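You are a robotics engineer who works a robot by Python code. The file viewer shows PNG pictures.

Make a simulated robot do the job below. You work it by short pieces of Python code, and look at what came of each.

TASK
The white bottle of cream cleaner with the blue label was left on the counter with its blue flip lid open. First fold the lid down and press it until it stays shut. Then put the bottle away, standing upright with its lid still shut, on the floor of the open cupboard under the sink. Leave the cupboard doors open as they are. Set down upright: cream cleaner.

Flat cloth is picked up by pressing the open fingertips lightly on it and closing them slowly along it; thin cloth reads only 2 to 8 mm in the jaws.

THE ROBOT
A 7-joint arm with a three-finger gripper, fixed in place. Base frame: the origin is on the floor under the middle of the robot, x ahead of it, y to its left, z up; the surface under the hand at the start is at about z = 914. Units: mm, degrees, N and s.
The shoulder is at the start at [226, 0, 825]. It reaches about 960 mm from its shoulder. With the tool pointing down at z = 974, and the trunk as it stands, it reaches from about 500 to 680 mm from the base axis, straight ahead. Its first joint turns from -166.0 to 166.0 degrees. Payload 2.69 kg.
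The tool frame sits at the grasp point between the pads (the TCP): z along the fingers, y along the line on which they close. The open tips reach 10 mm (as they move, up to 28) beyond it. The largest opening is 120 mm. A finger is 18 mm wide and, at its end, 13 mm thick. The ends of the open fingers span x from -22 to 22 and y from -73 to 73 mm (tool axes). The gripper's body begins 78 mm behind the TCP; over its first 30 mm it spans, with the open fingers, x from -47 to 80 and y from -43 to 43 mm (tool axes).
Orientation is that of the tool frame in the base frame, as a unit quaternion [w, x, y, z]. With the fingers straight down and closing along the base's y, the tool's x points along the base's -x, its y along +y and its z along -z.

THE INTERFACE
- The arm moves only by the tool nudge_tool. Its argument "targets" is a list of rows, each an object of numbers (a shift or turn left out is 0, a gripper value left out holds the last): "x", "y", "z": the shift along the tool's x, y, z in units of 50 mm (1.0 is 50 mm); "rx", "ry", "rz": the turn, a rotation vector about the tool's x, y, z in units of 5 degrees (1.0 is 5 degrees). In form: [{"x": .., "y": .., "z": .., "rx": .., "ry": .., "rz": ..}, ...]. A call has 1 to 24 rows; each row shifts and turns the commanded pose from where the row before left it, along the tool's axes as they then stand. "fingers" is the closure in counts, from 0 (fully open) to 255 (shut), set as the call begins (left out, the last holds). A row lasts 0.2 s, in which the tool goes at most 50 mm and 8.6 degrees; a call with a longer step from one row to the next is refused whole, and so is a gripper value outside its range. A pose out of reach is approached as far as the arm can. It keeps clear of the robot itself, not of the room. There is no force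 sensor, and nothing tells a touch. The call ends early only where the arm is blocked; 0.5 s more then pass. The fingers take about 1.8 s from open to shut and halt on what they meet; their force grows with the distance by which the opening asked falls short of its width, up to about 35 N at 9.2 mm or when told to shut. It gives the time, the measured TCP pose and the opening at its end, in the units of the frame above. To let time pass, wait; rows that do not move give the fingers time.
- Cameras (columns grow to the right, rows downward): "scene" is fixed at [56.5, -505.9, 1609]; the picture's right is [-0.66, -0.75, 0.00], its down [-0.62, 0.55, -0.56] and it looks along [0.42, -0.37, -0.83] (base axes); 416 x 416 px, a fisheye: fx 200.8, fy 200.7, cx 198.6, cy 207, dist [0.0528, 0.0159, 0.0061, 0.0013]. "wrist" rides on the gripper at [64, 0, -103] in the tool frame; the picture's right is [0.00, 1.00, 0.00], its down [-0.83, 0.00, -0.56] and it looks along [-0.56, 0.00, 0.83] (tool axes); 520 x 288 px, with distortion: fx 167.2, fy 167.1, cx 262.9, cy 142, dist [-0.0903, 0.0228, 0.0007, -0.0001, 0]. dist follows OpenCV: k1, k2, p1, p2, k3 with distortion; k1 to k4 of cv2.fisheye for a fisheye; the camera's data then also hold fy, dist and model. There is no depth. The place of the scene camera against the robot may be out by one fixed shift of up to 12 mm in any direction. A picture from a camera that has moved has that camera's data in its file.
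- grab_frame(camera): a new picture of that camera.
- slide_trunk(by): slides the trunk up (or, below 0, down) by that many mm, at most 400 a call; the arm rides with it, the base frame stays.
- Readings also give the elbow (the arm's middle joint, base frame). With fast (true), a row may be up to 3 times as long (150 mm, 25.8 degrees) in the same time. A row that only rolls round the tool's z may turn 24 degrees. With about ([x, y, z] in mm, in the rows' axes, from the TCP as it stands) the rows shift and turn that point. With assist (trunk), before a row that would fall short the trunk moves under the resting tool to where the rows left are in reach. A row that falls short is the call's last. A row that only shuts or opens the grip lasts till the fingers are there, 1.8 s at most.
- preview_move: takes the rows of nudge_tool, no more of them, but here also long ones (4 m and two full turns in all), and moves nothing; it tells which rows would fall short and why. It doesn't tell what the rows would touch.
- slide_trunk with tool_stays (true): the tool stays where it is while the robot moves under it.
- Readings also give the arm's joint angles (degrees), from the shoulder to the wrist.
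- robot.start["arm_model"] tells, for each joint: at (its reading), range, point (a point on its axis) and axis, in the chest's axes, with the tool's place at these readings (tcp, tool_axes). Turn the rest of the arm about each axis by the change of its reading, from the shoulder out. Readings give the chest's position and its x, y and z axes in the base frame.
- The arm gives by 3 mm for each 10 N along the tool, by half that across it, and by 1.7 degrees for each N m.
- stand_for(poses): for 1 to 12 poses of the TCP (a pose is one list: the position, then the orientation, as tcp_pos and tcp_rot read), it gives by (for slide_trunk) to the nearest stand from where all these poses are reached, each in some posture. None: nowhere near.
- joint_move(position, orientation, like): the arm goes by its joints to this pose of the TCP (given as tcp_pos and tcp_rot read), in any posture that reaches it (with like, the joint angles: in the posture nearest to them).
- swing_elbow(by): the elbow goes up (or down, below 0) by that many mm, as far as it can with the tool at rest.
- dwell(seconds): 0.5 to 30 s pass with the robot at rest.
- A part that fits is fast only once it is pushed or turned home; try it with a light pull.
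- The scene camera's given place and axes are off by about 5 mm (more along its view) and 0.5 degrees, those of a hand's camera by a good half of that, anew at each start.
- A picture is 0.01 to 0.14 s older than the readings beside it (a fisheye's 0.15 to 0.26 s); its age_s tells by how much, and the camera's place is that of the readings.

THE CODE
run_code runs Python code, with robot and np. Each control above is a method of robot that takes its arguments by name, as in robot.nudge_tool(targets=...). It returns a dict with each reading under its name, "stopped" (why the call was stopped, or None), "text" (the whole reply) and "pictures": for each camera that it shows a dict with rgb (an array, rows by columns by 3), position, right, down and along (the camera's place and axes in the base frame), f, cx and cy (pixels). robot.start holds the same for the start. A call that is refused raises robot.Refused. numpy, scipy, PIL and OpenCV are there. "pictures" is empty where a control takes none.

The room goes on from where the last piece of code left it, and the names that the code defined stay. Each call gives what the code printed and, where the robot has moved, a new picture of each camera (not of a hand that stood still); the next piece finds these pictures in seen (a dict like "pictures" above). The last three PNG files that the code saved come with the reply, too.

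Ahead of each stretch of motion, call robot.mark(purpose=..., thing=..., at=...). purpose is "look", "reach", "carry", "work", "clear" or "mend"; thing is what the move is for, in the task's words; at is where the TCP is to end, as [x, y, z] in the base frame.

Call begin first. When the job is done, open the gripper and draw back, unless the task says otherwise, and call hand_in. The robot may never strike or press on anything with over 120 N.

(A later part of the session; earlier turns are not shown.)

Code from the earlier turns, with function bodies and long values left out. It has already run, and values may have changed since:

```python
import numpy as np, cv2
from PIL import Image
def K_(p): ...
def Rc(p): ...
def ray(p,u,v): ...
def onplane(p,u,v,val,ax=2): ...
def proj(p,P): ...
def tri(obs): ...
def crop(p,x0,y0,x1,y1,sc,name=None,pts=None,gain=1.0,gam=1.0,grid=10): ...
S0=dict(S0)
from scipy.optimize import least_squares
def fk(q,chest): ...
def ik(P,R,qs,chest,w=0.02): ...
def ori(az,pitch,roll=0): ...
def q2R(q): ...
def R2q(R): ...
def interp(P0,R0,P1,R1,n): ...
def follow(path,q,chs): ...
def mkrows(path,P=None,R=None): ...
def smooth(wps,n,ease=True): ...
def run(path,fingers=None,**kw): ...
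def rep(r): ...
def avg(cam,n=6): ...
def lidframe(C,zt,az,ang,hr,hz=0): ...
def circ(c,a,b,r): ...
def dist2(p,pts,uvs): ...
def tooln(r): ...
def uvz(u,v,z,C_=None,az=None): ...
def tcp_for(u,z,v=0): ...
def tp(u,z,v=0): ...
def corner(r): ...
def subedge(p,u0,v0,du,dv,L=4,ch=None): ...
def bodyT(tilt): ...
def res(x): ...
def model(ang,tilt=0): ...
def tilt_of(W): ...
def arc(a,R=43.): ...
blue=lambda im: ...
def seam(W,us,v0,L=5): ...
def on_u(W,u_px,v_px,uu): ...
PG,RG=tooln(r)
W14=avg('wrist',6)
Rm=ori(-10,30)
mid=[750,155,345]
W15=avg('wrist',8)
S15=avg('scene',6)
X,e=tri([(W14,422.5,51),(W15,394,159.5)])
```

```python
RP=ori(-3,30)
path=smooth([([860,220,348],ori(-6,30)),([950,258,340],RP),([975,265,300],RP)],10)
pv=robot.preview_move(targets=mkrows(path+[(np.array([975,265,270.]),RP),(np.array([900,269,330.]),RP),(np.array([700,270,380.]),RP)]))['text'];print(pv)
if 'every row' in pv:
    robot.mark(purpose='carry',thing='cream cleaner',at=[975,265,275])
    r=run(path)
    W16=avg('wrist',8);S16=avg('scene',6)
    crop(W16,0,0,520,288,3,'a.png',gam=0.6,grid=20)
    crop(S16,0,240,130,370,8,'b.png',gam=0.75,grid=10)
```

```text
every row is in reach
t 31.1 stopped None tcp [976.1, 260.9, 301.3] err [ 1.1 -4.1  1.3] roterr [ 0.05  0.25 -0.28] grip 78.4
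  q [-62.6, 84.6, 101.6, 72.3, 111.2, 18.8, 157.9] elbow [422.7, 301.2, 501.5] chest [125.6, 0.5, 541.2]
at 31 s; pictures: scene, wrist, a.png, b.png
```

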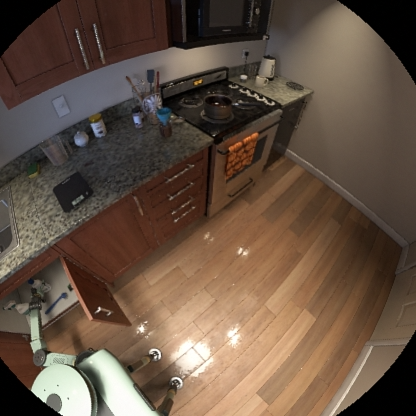

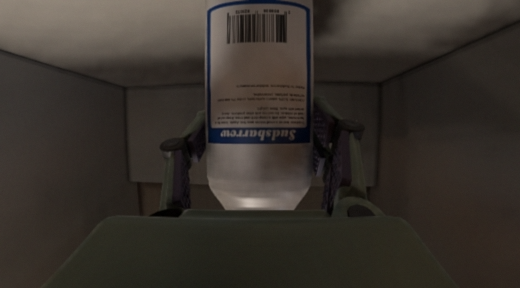

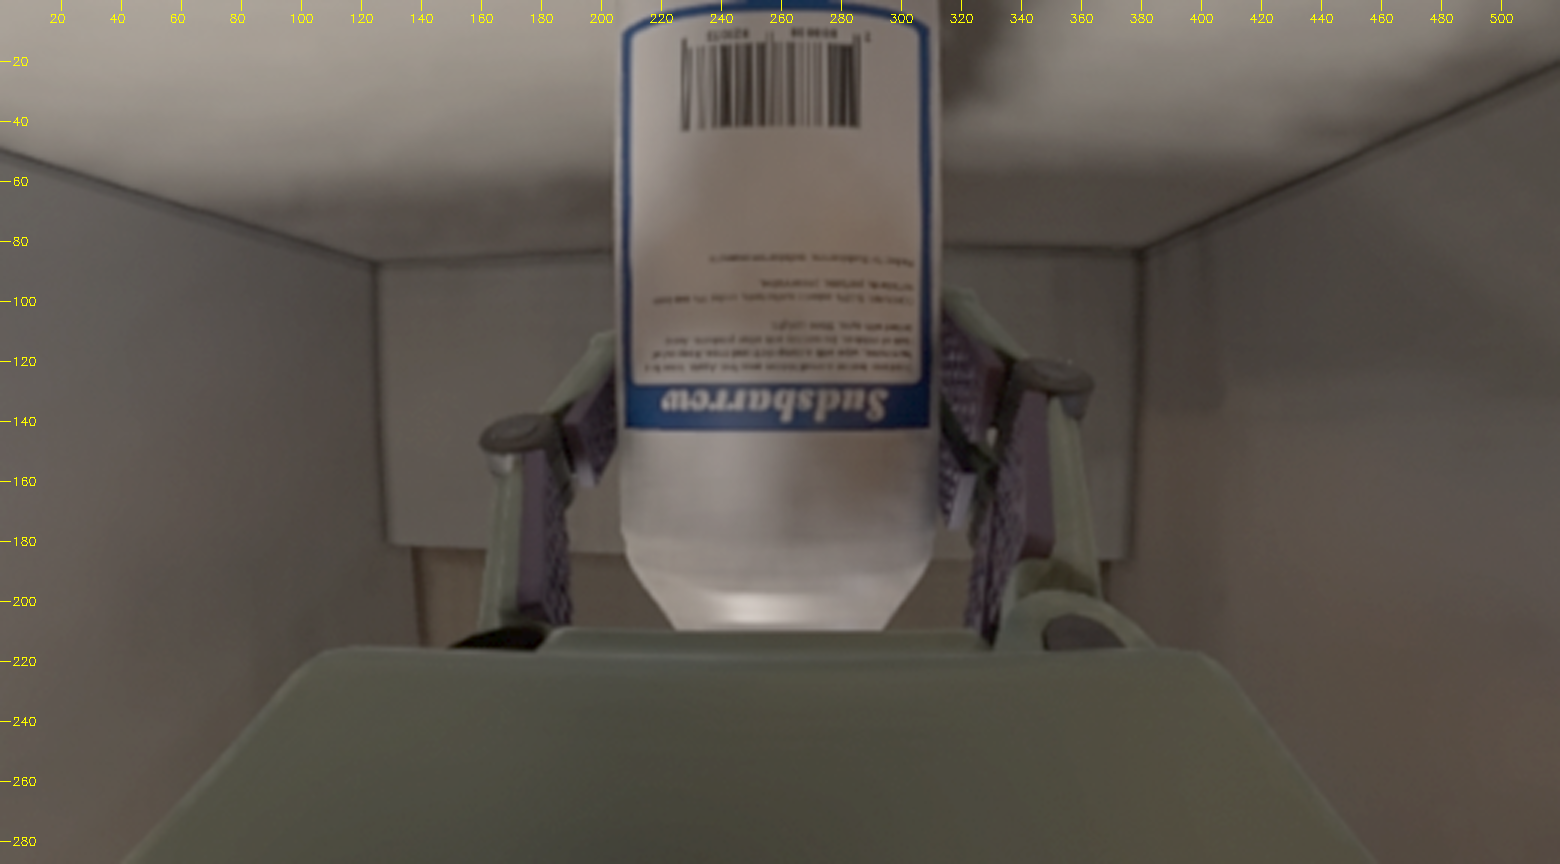

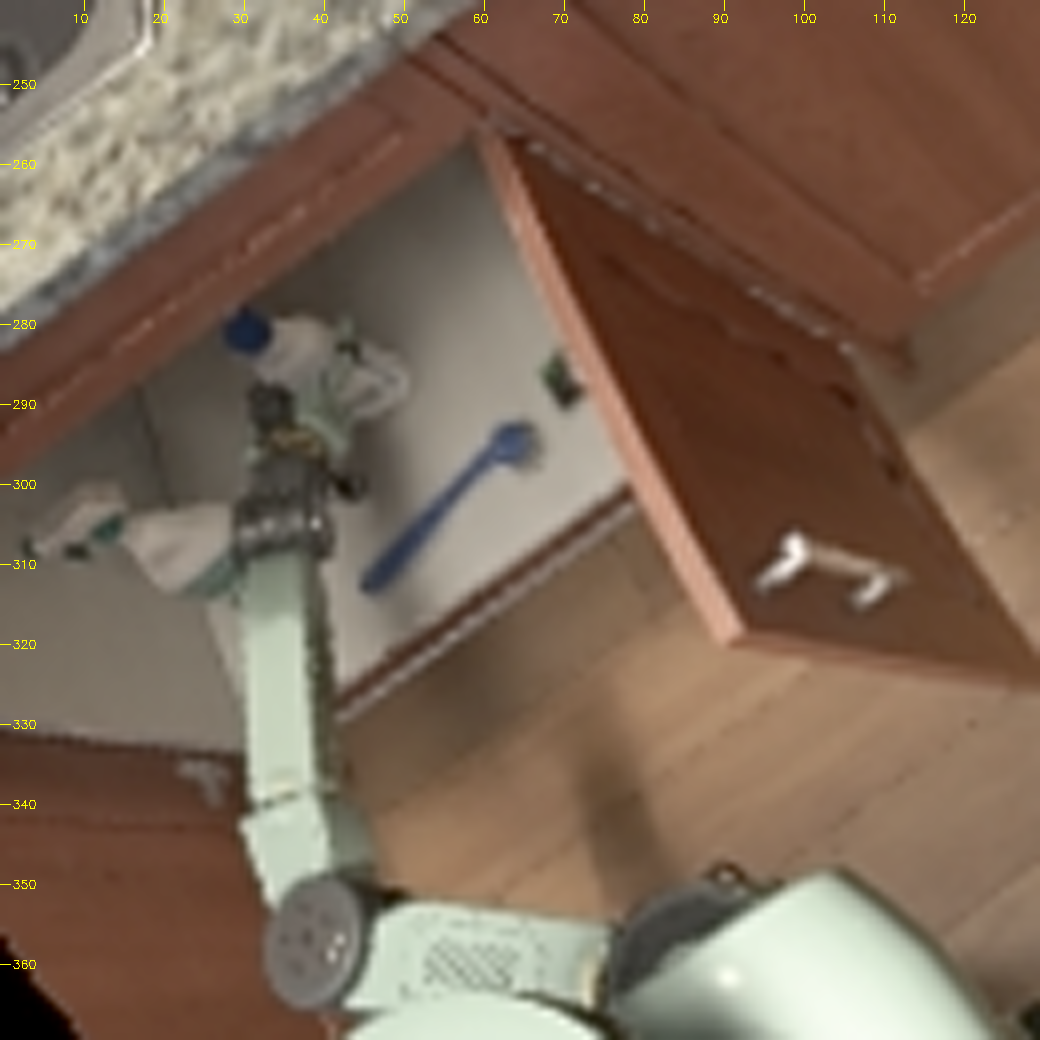

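```python
def line_pts(W,a,b,n=10):
    us=np.linspace(a[0],b[0],n).round();vs=np.linspace(a[1],b[1],n);return seam(W,us,vs,3.5)[:,:2]
L={'r15':(W15,line_pts(W15,(45,4),(120,43))),'r15b':(W15,line_pts(W15,(170,69),(200,84),4)),'r16':(W16,line_pts(W16,(4,51),(118,85))),
   'l15':(W15,line_pts(W15,(402,82),(445,63))),'l16':(W16,line_pts(W16,(386,80.5),(512,24))),
   'b15':(W15,line_pts(W15,(320,85),(392,85))),'b16':(W16,line_pts(W16,(320,81.5),(376,83))),'b16b':(W16,line_pts(W16,(130,87),(200,84)))}
def res(x):
    z,yr,yl,xb,dp=x;o=[]
    for k,(W,ps) in L.items():
        for u,v in ps:
            P=onplane(W,u,v+dp,z);D=np.linalg.norm(P-W['position'])
            o.append(((P[1]-yr) if k[0]=='r' else (P[1]-yl) if k[0]=='l' else (P[0]-xb)*.6)/D*100)
    return np.r_[o,dp*1.]
s=least_squares(res,[160,-170,560,1310,0]);print(s.x,np.abs(s.fun).mean())
X2=tri([(W14,422.5,51),(W15,394,159.5),(W16,377,186)]);print(X2)
print(onplane(W16,380.5,83,X2[0][0],0),onplane(W16,125,87.5,X2[0][0],0))
print('grip height above base',PG[2]-914)
```

```text
[ 165.27 -171.17  559.03 1305.68    0.63] 0.2763215565534833
(array([1305.88,  558.52,  444.34]), [array([ 0.7, -0.3]), array([0.1, 0.4]), array([-0.9, -0.5])])
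[1305.88  560.05  164.  ] [1305.88 -168.1   164.41]
grip height above base 112.40000000000009
at 31 s; pictures: none, as the robot has not moved
```

```python
robot.mark(purpose='carry',thing='cream cleaner',at=[975,265,277])
r=run([(np.array([975,265,z],float),RP) for z in (292,284,279,276,273.5)])
W17=avg('wrist',6)
a=W16['rgb'][5:140,215:305,0].astype(np.float32);b=W17['rgb'][5:140,215:305,0].astype(np.float32)
print(cv2.phaseCorrelate(a,b))
crop(W17,0,0,520,288,3,'a.png',gam=0.6,grid=20)
```

```text
t 32.2 stopped None tcp [976.4, 263.0, 280.0] err [ 1.4 -2.   6.5] roterr [ 0.1  -0.   -0.38] grip 78.4
  q [-61.6, 83.5, 104.8, 70.3, 113.2, 15.2, 155.6] elbow [425.8, 297.1, 498.5] chest [125.3, -0.3, 548.5]
((-0.00311324954365233, 0.48980565531432774), 0.9770420975547759)
at 32 s; pictures: scene, wrist, a.png
```

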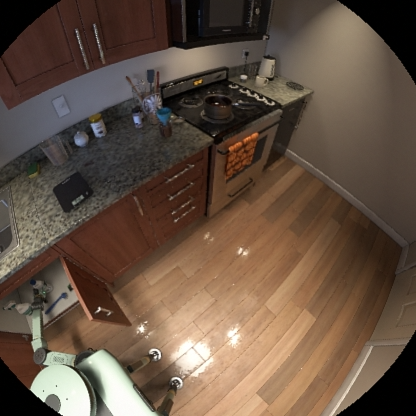

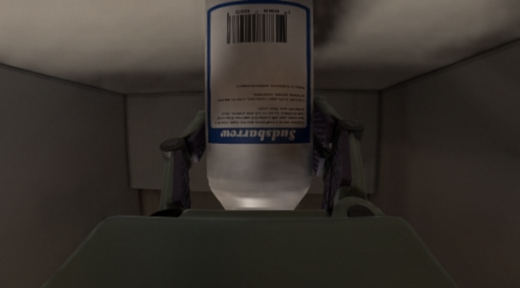

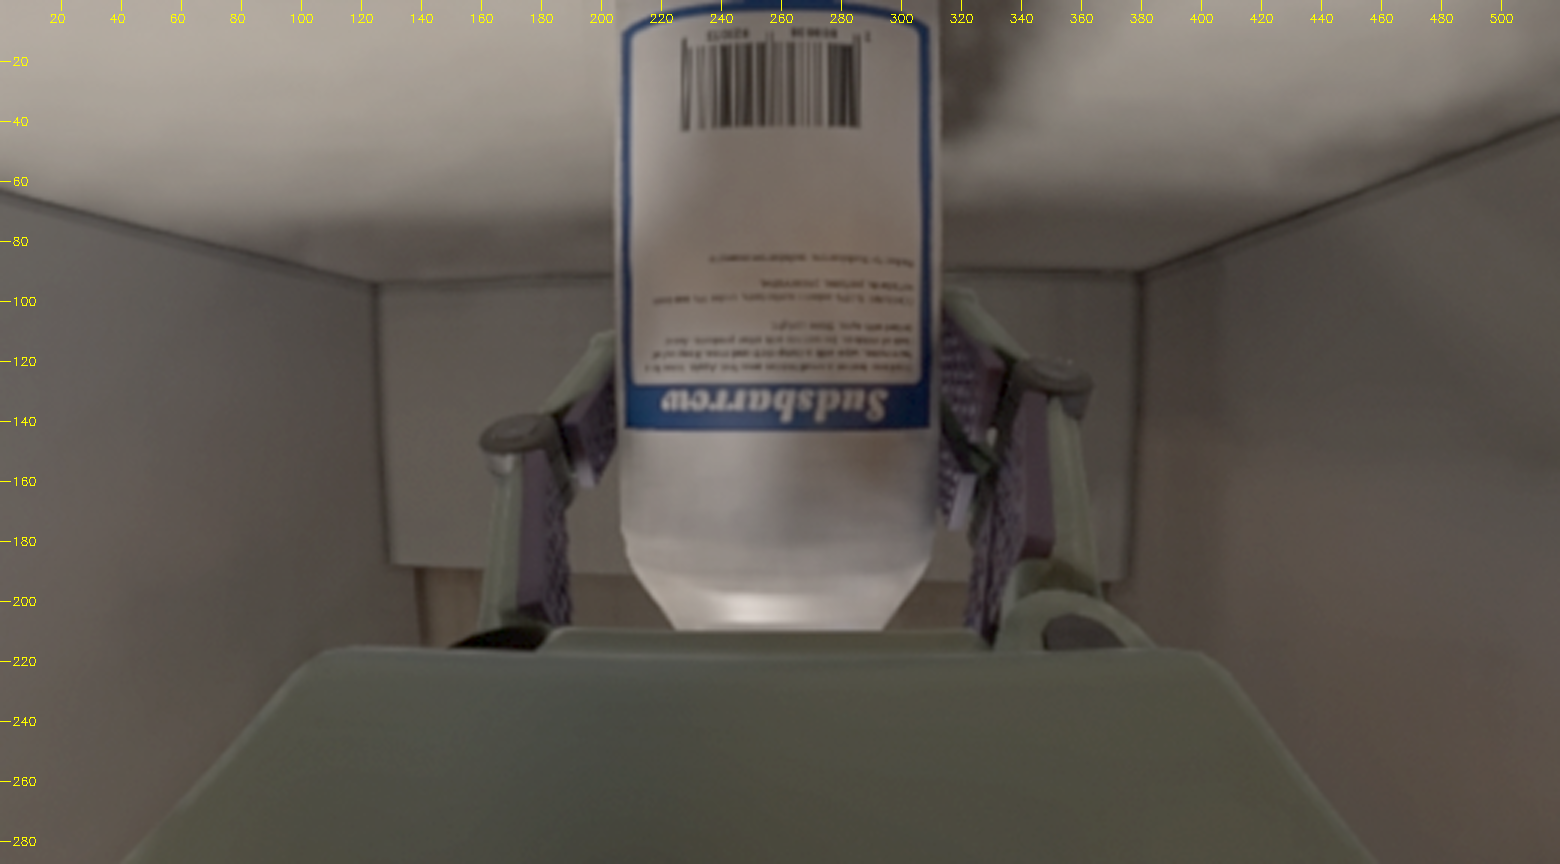

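```python
robot.mark(purpose='clear',thing='cream cleaner',at=[975,265,279])
r=run([(np.array([975,265,z],float),RP) for z in (276,277,277,277)],fingers=0)
W18=avg('wrist',6)
print(W18['position']-W17['position'])
a=W17['rgb'][4:140,215:305,0].astype(np.float32);b=W18['rgb'][4:140,215:305,0].astype(np.float32)
print(cv2.phaseCorrelate(a,b))
crop(W18,0,0,520,288,3,'a.png',gam=0.6,grid=20)
```

```text
t 33.5 stopped None tcp [975.9, 263.4, 277.9] err [ 0.9 -1.6  0.9] roterr [ 0.1  -0.06 -0.38] grip 119.6
  q [-61.2, 84.4, 106.7, 70.1, 114.0, 13.8, 153.2] elbow [425.0, 296.6, 503.7] chest [126.0, -0.5, 549.3]
[-0.8  0.8 -1.2]
((-0.8431757078764903, 2.556442049589478), 0.7265934493806627)
at 34 s; pictures: scene, wrist, a.png
```

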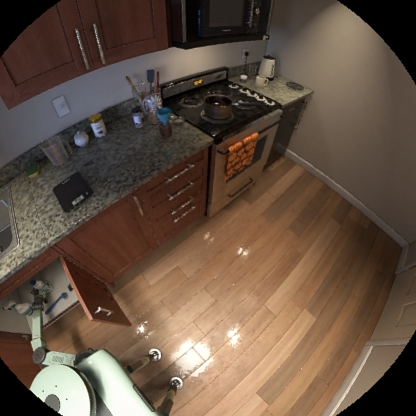

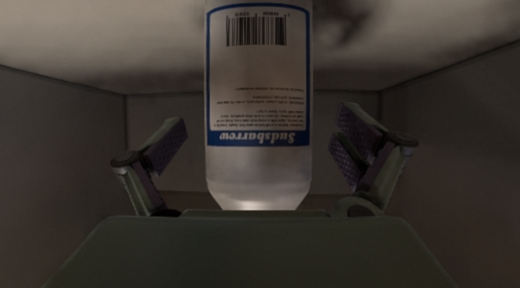

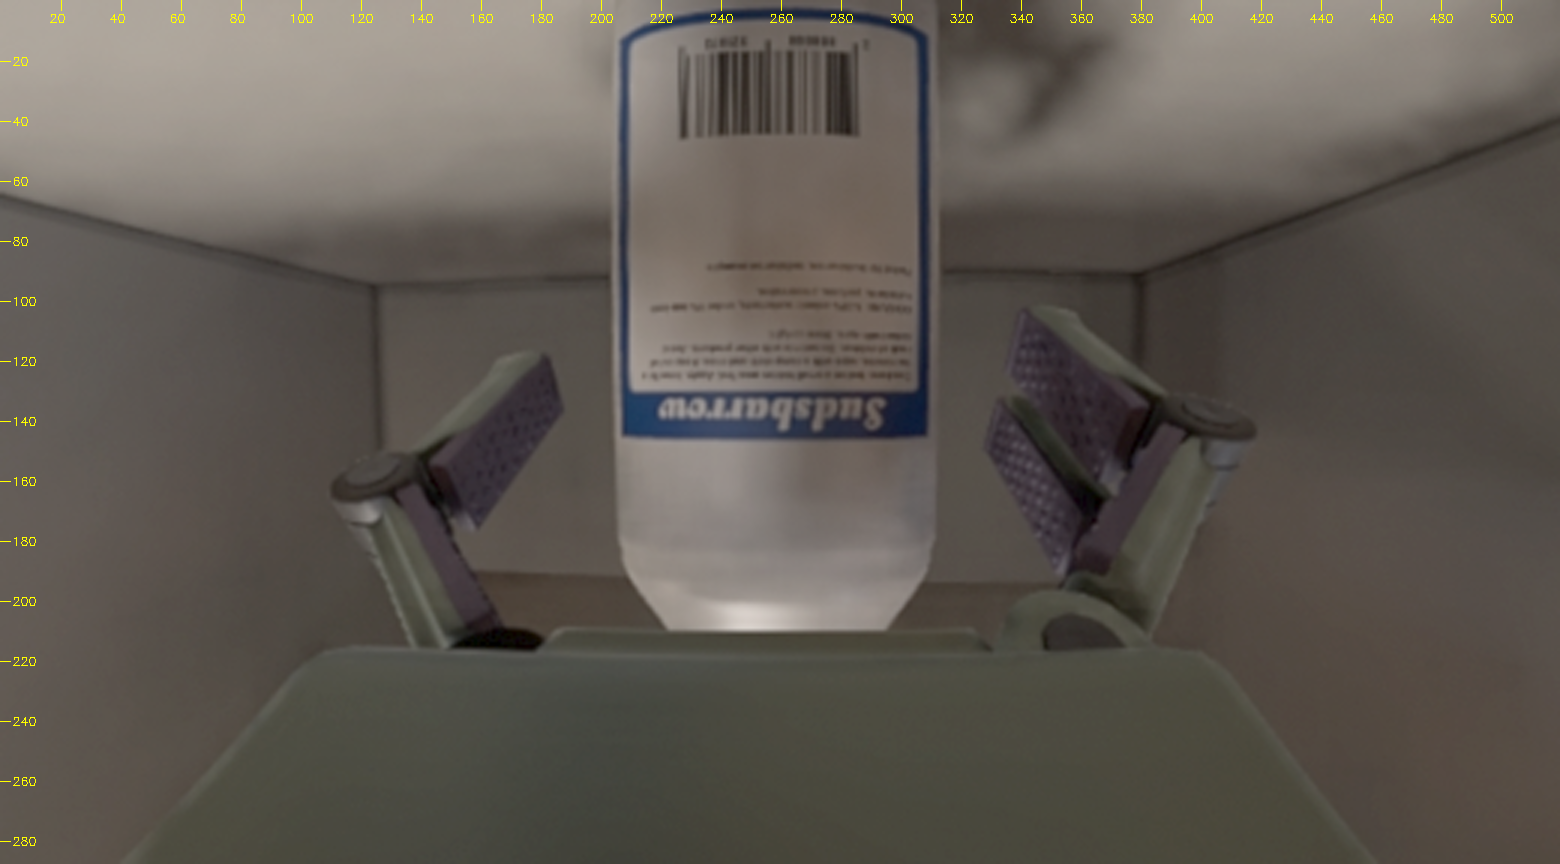

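```python
path=smooth([([905,268,312],RP),([800,268,365],RP),([720,262,395],RP)],9)
pv=robot.preview_move(targets=mkrows(path))['text'];print(pv)
if 'every row' in pv:
    robot.mark(purpose='clear',thing='cream cleaner',at=[720,262,395])
    r=run(path)
    W19=avg('wrist',8);S19=avg('scene',6)
    crop(W19,0,0,520,288,3,'a.png',gam=0.6,grid=20)
    crop(W19,220,10,300,170,7,'c.png',gam=0.5,grid=10)
    im=np.hstack([crop(S0,0,160,140,370,5,gam=0.75,grid=0),crop(S19,0,160,140,370,5,gam=0.75,grid=0)]);Image.fromarray(im).save('b.png')
```

```text
every row is in reach
t 35.7 stopped None tcp [719.3, 258.4, 396.0] err [-0.7 -3.6  1. ] roterr [ 0.18 -0.06 -0.07] grip 119.6
  q [-104.7, 93.0, 97.2, 124.4, 124.4, 27.2, 142.0] elbow [171.6, 356.9, 562.7] chest [126.7, -0.5, 547.1]
at 36 s; pictures: scene, wrist, a.png, c.png, b.png
```

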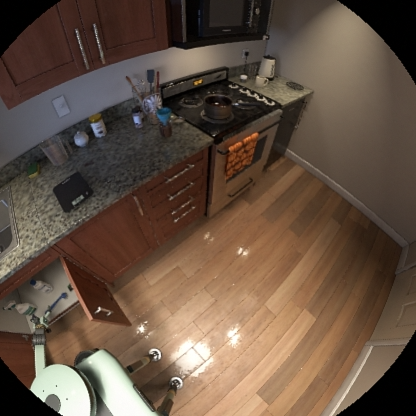

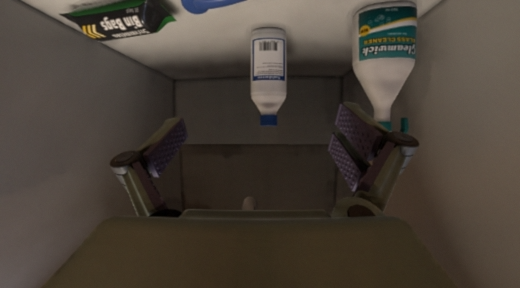

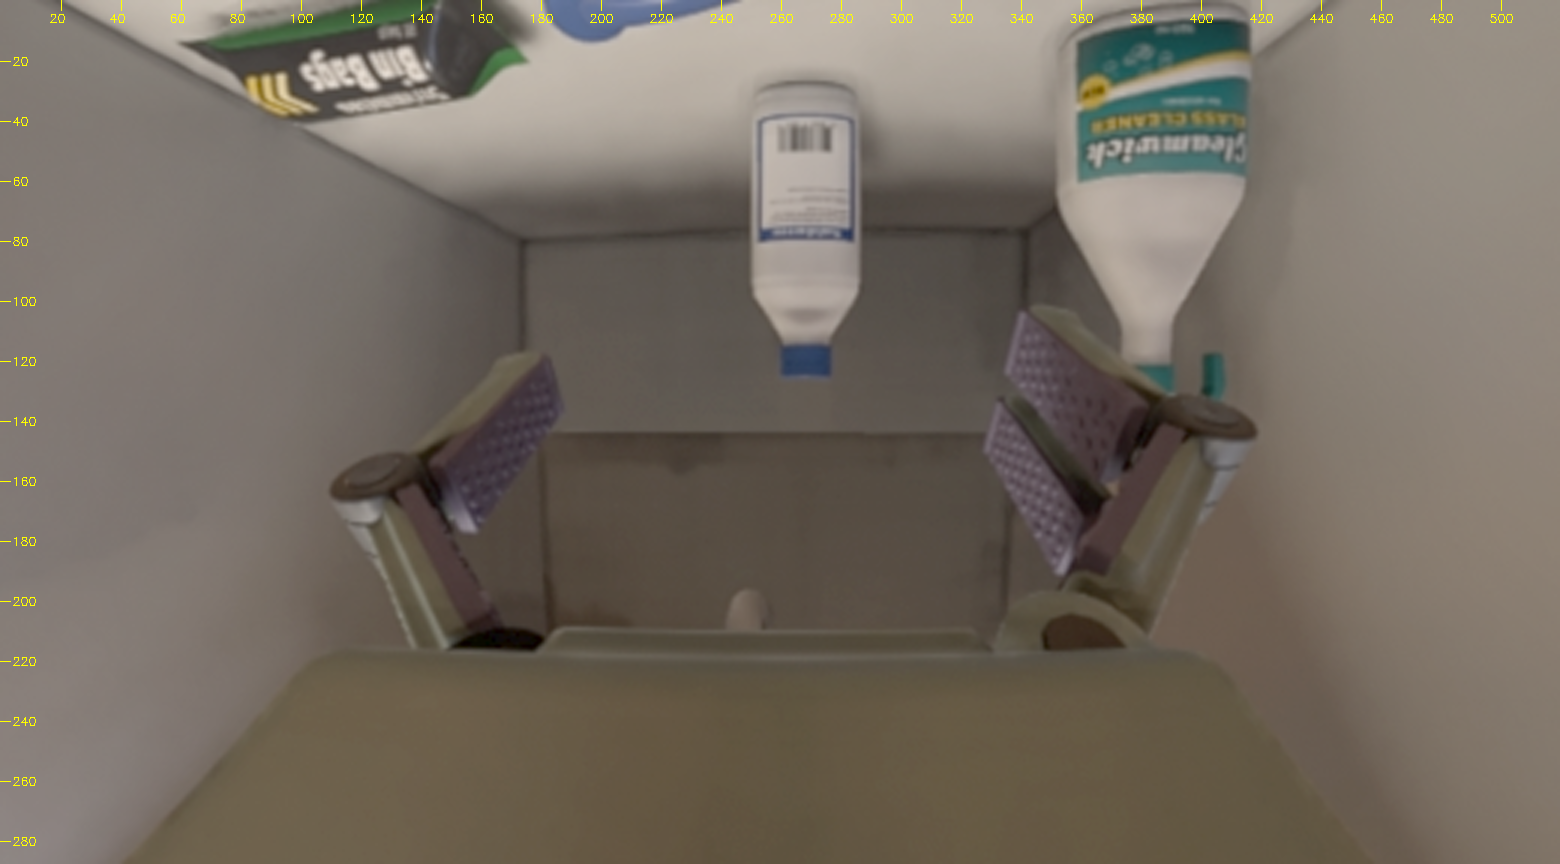

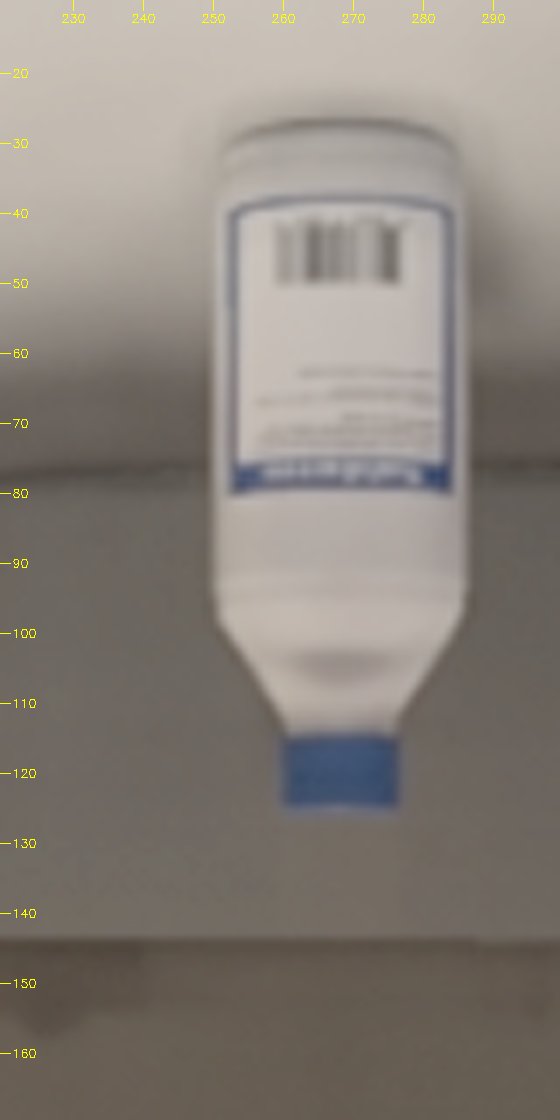

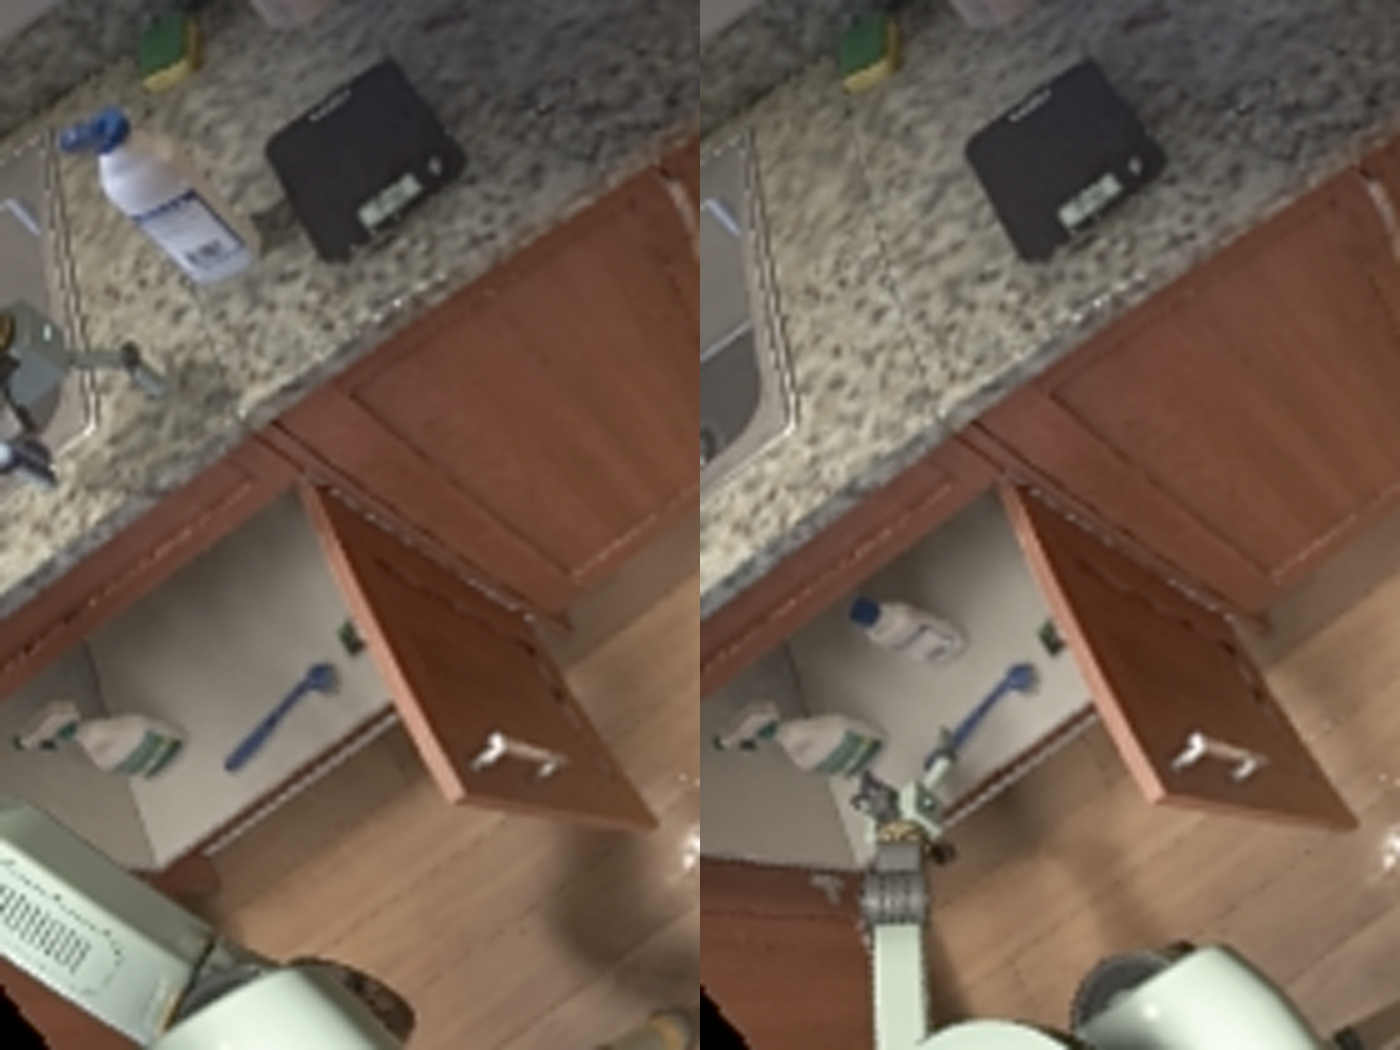

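Request:
hand_in()

```text
Handed in.
```

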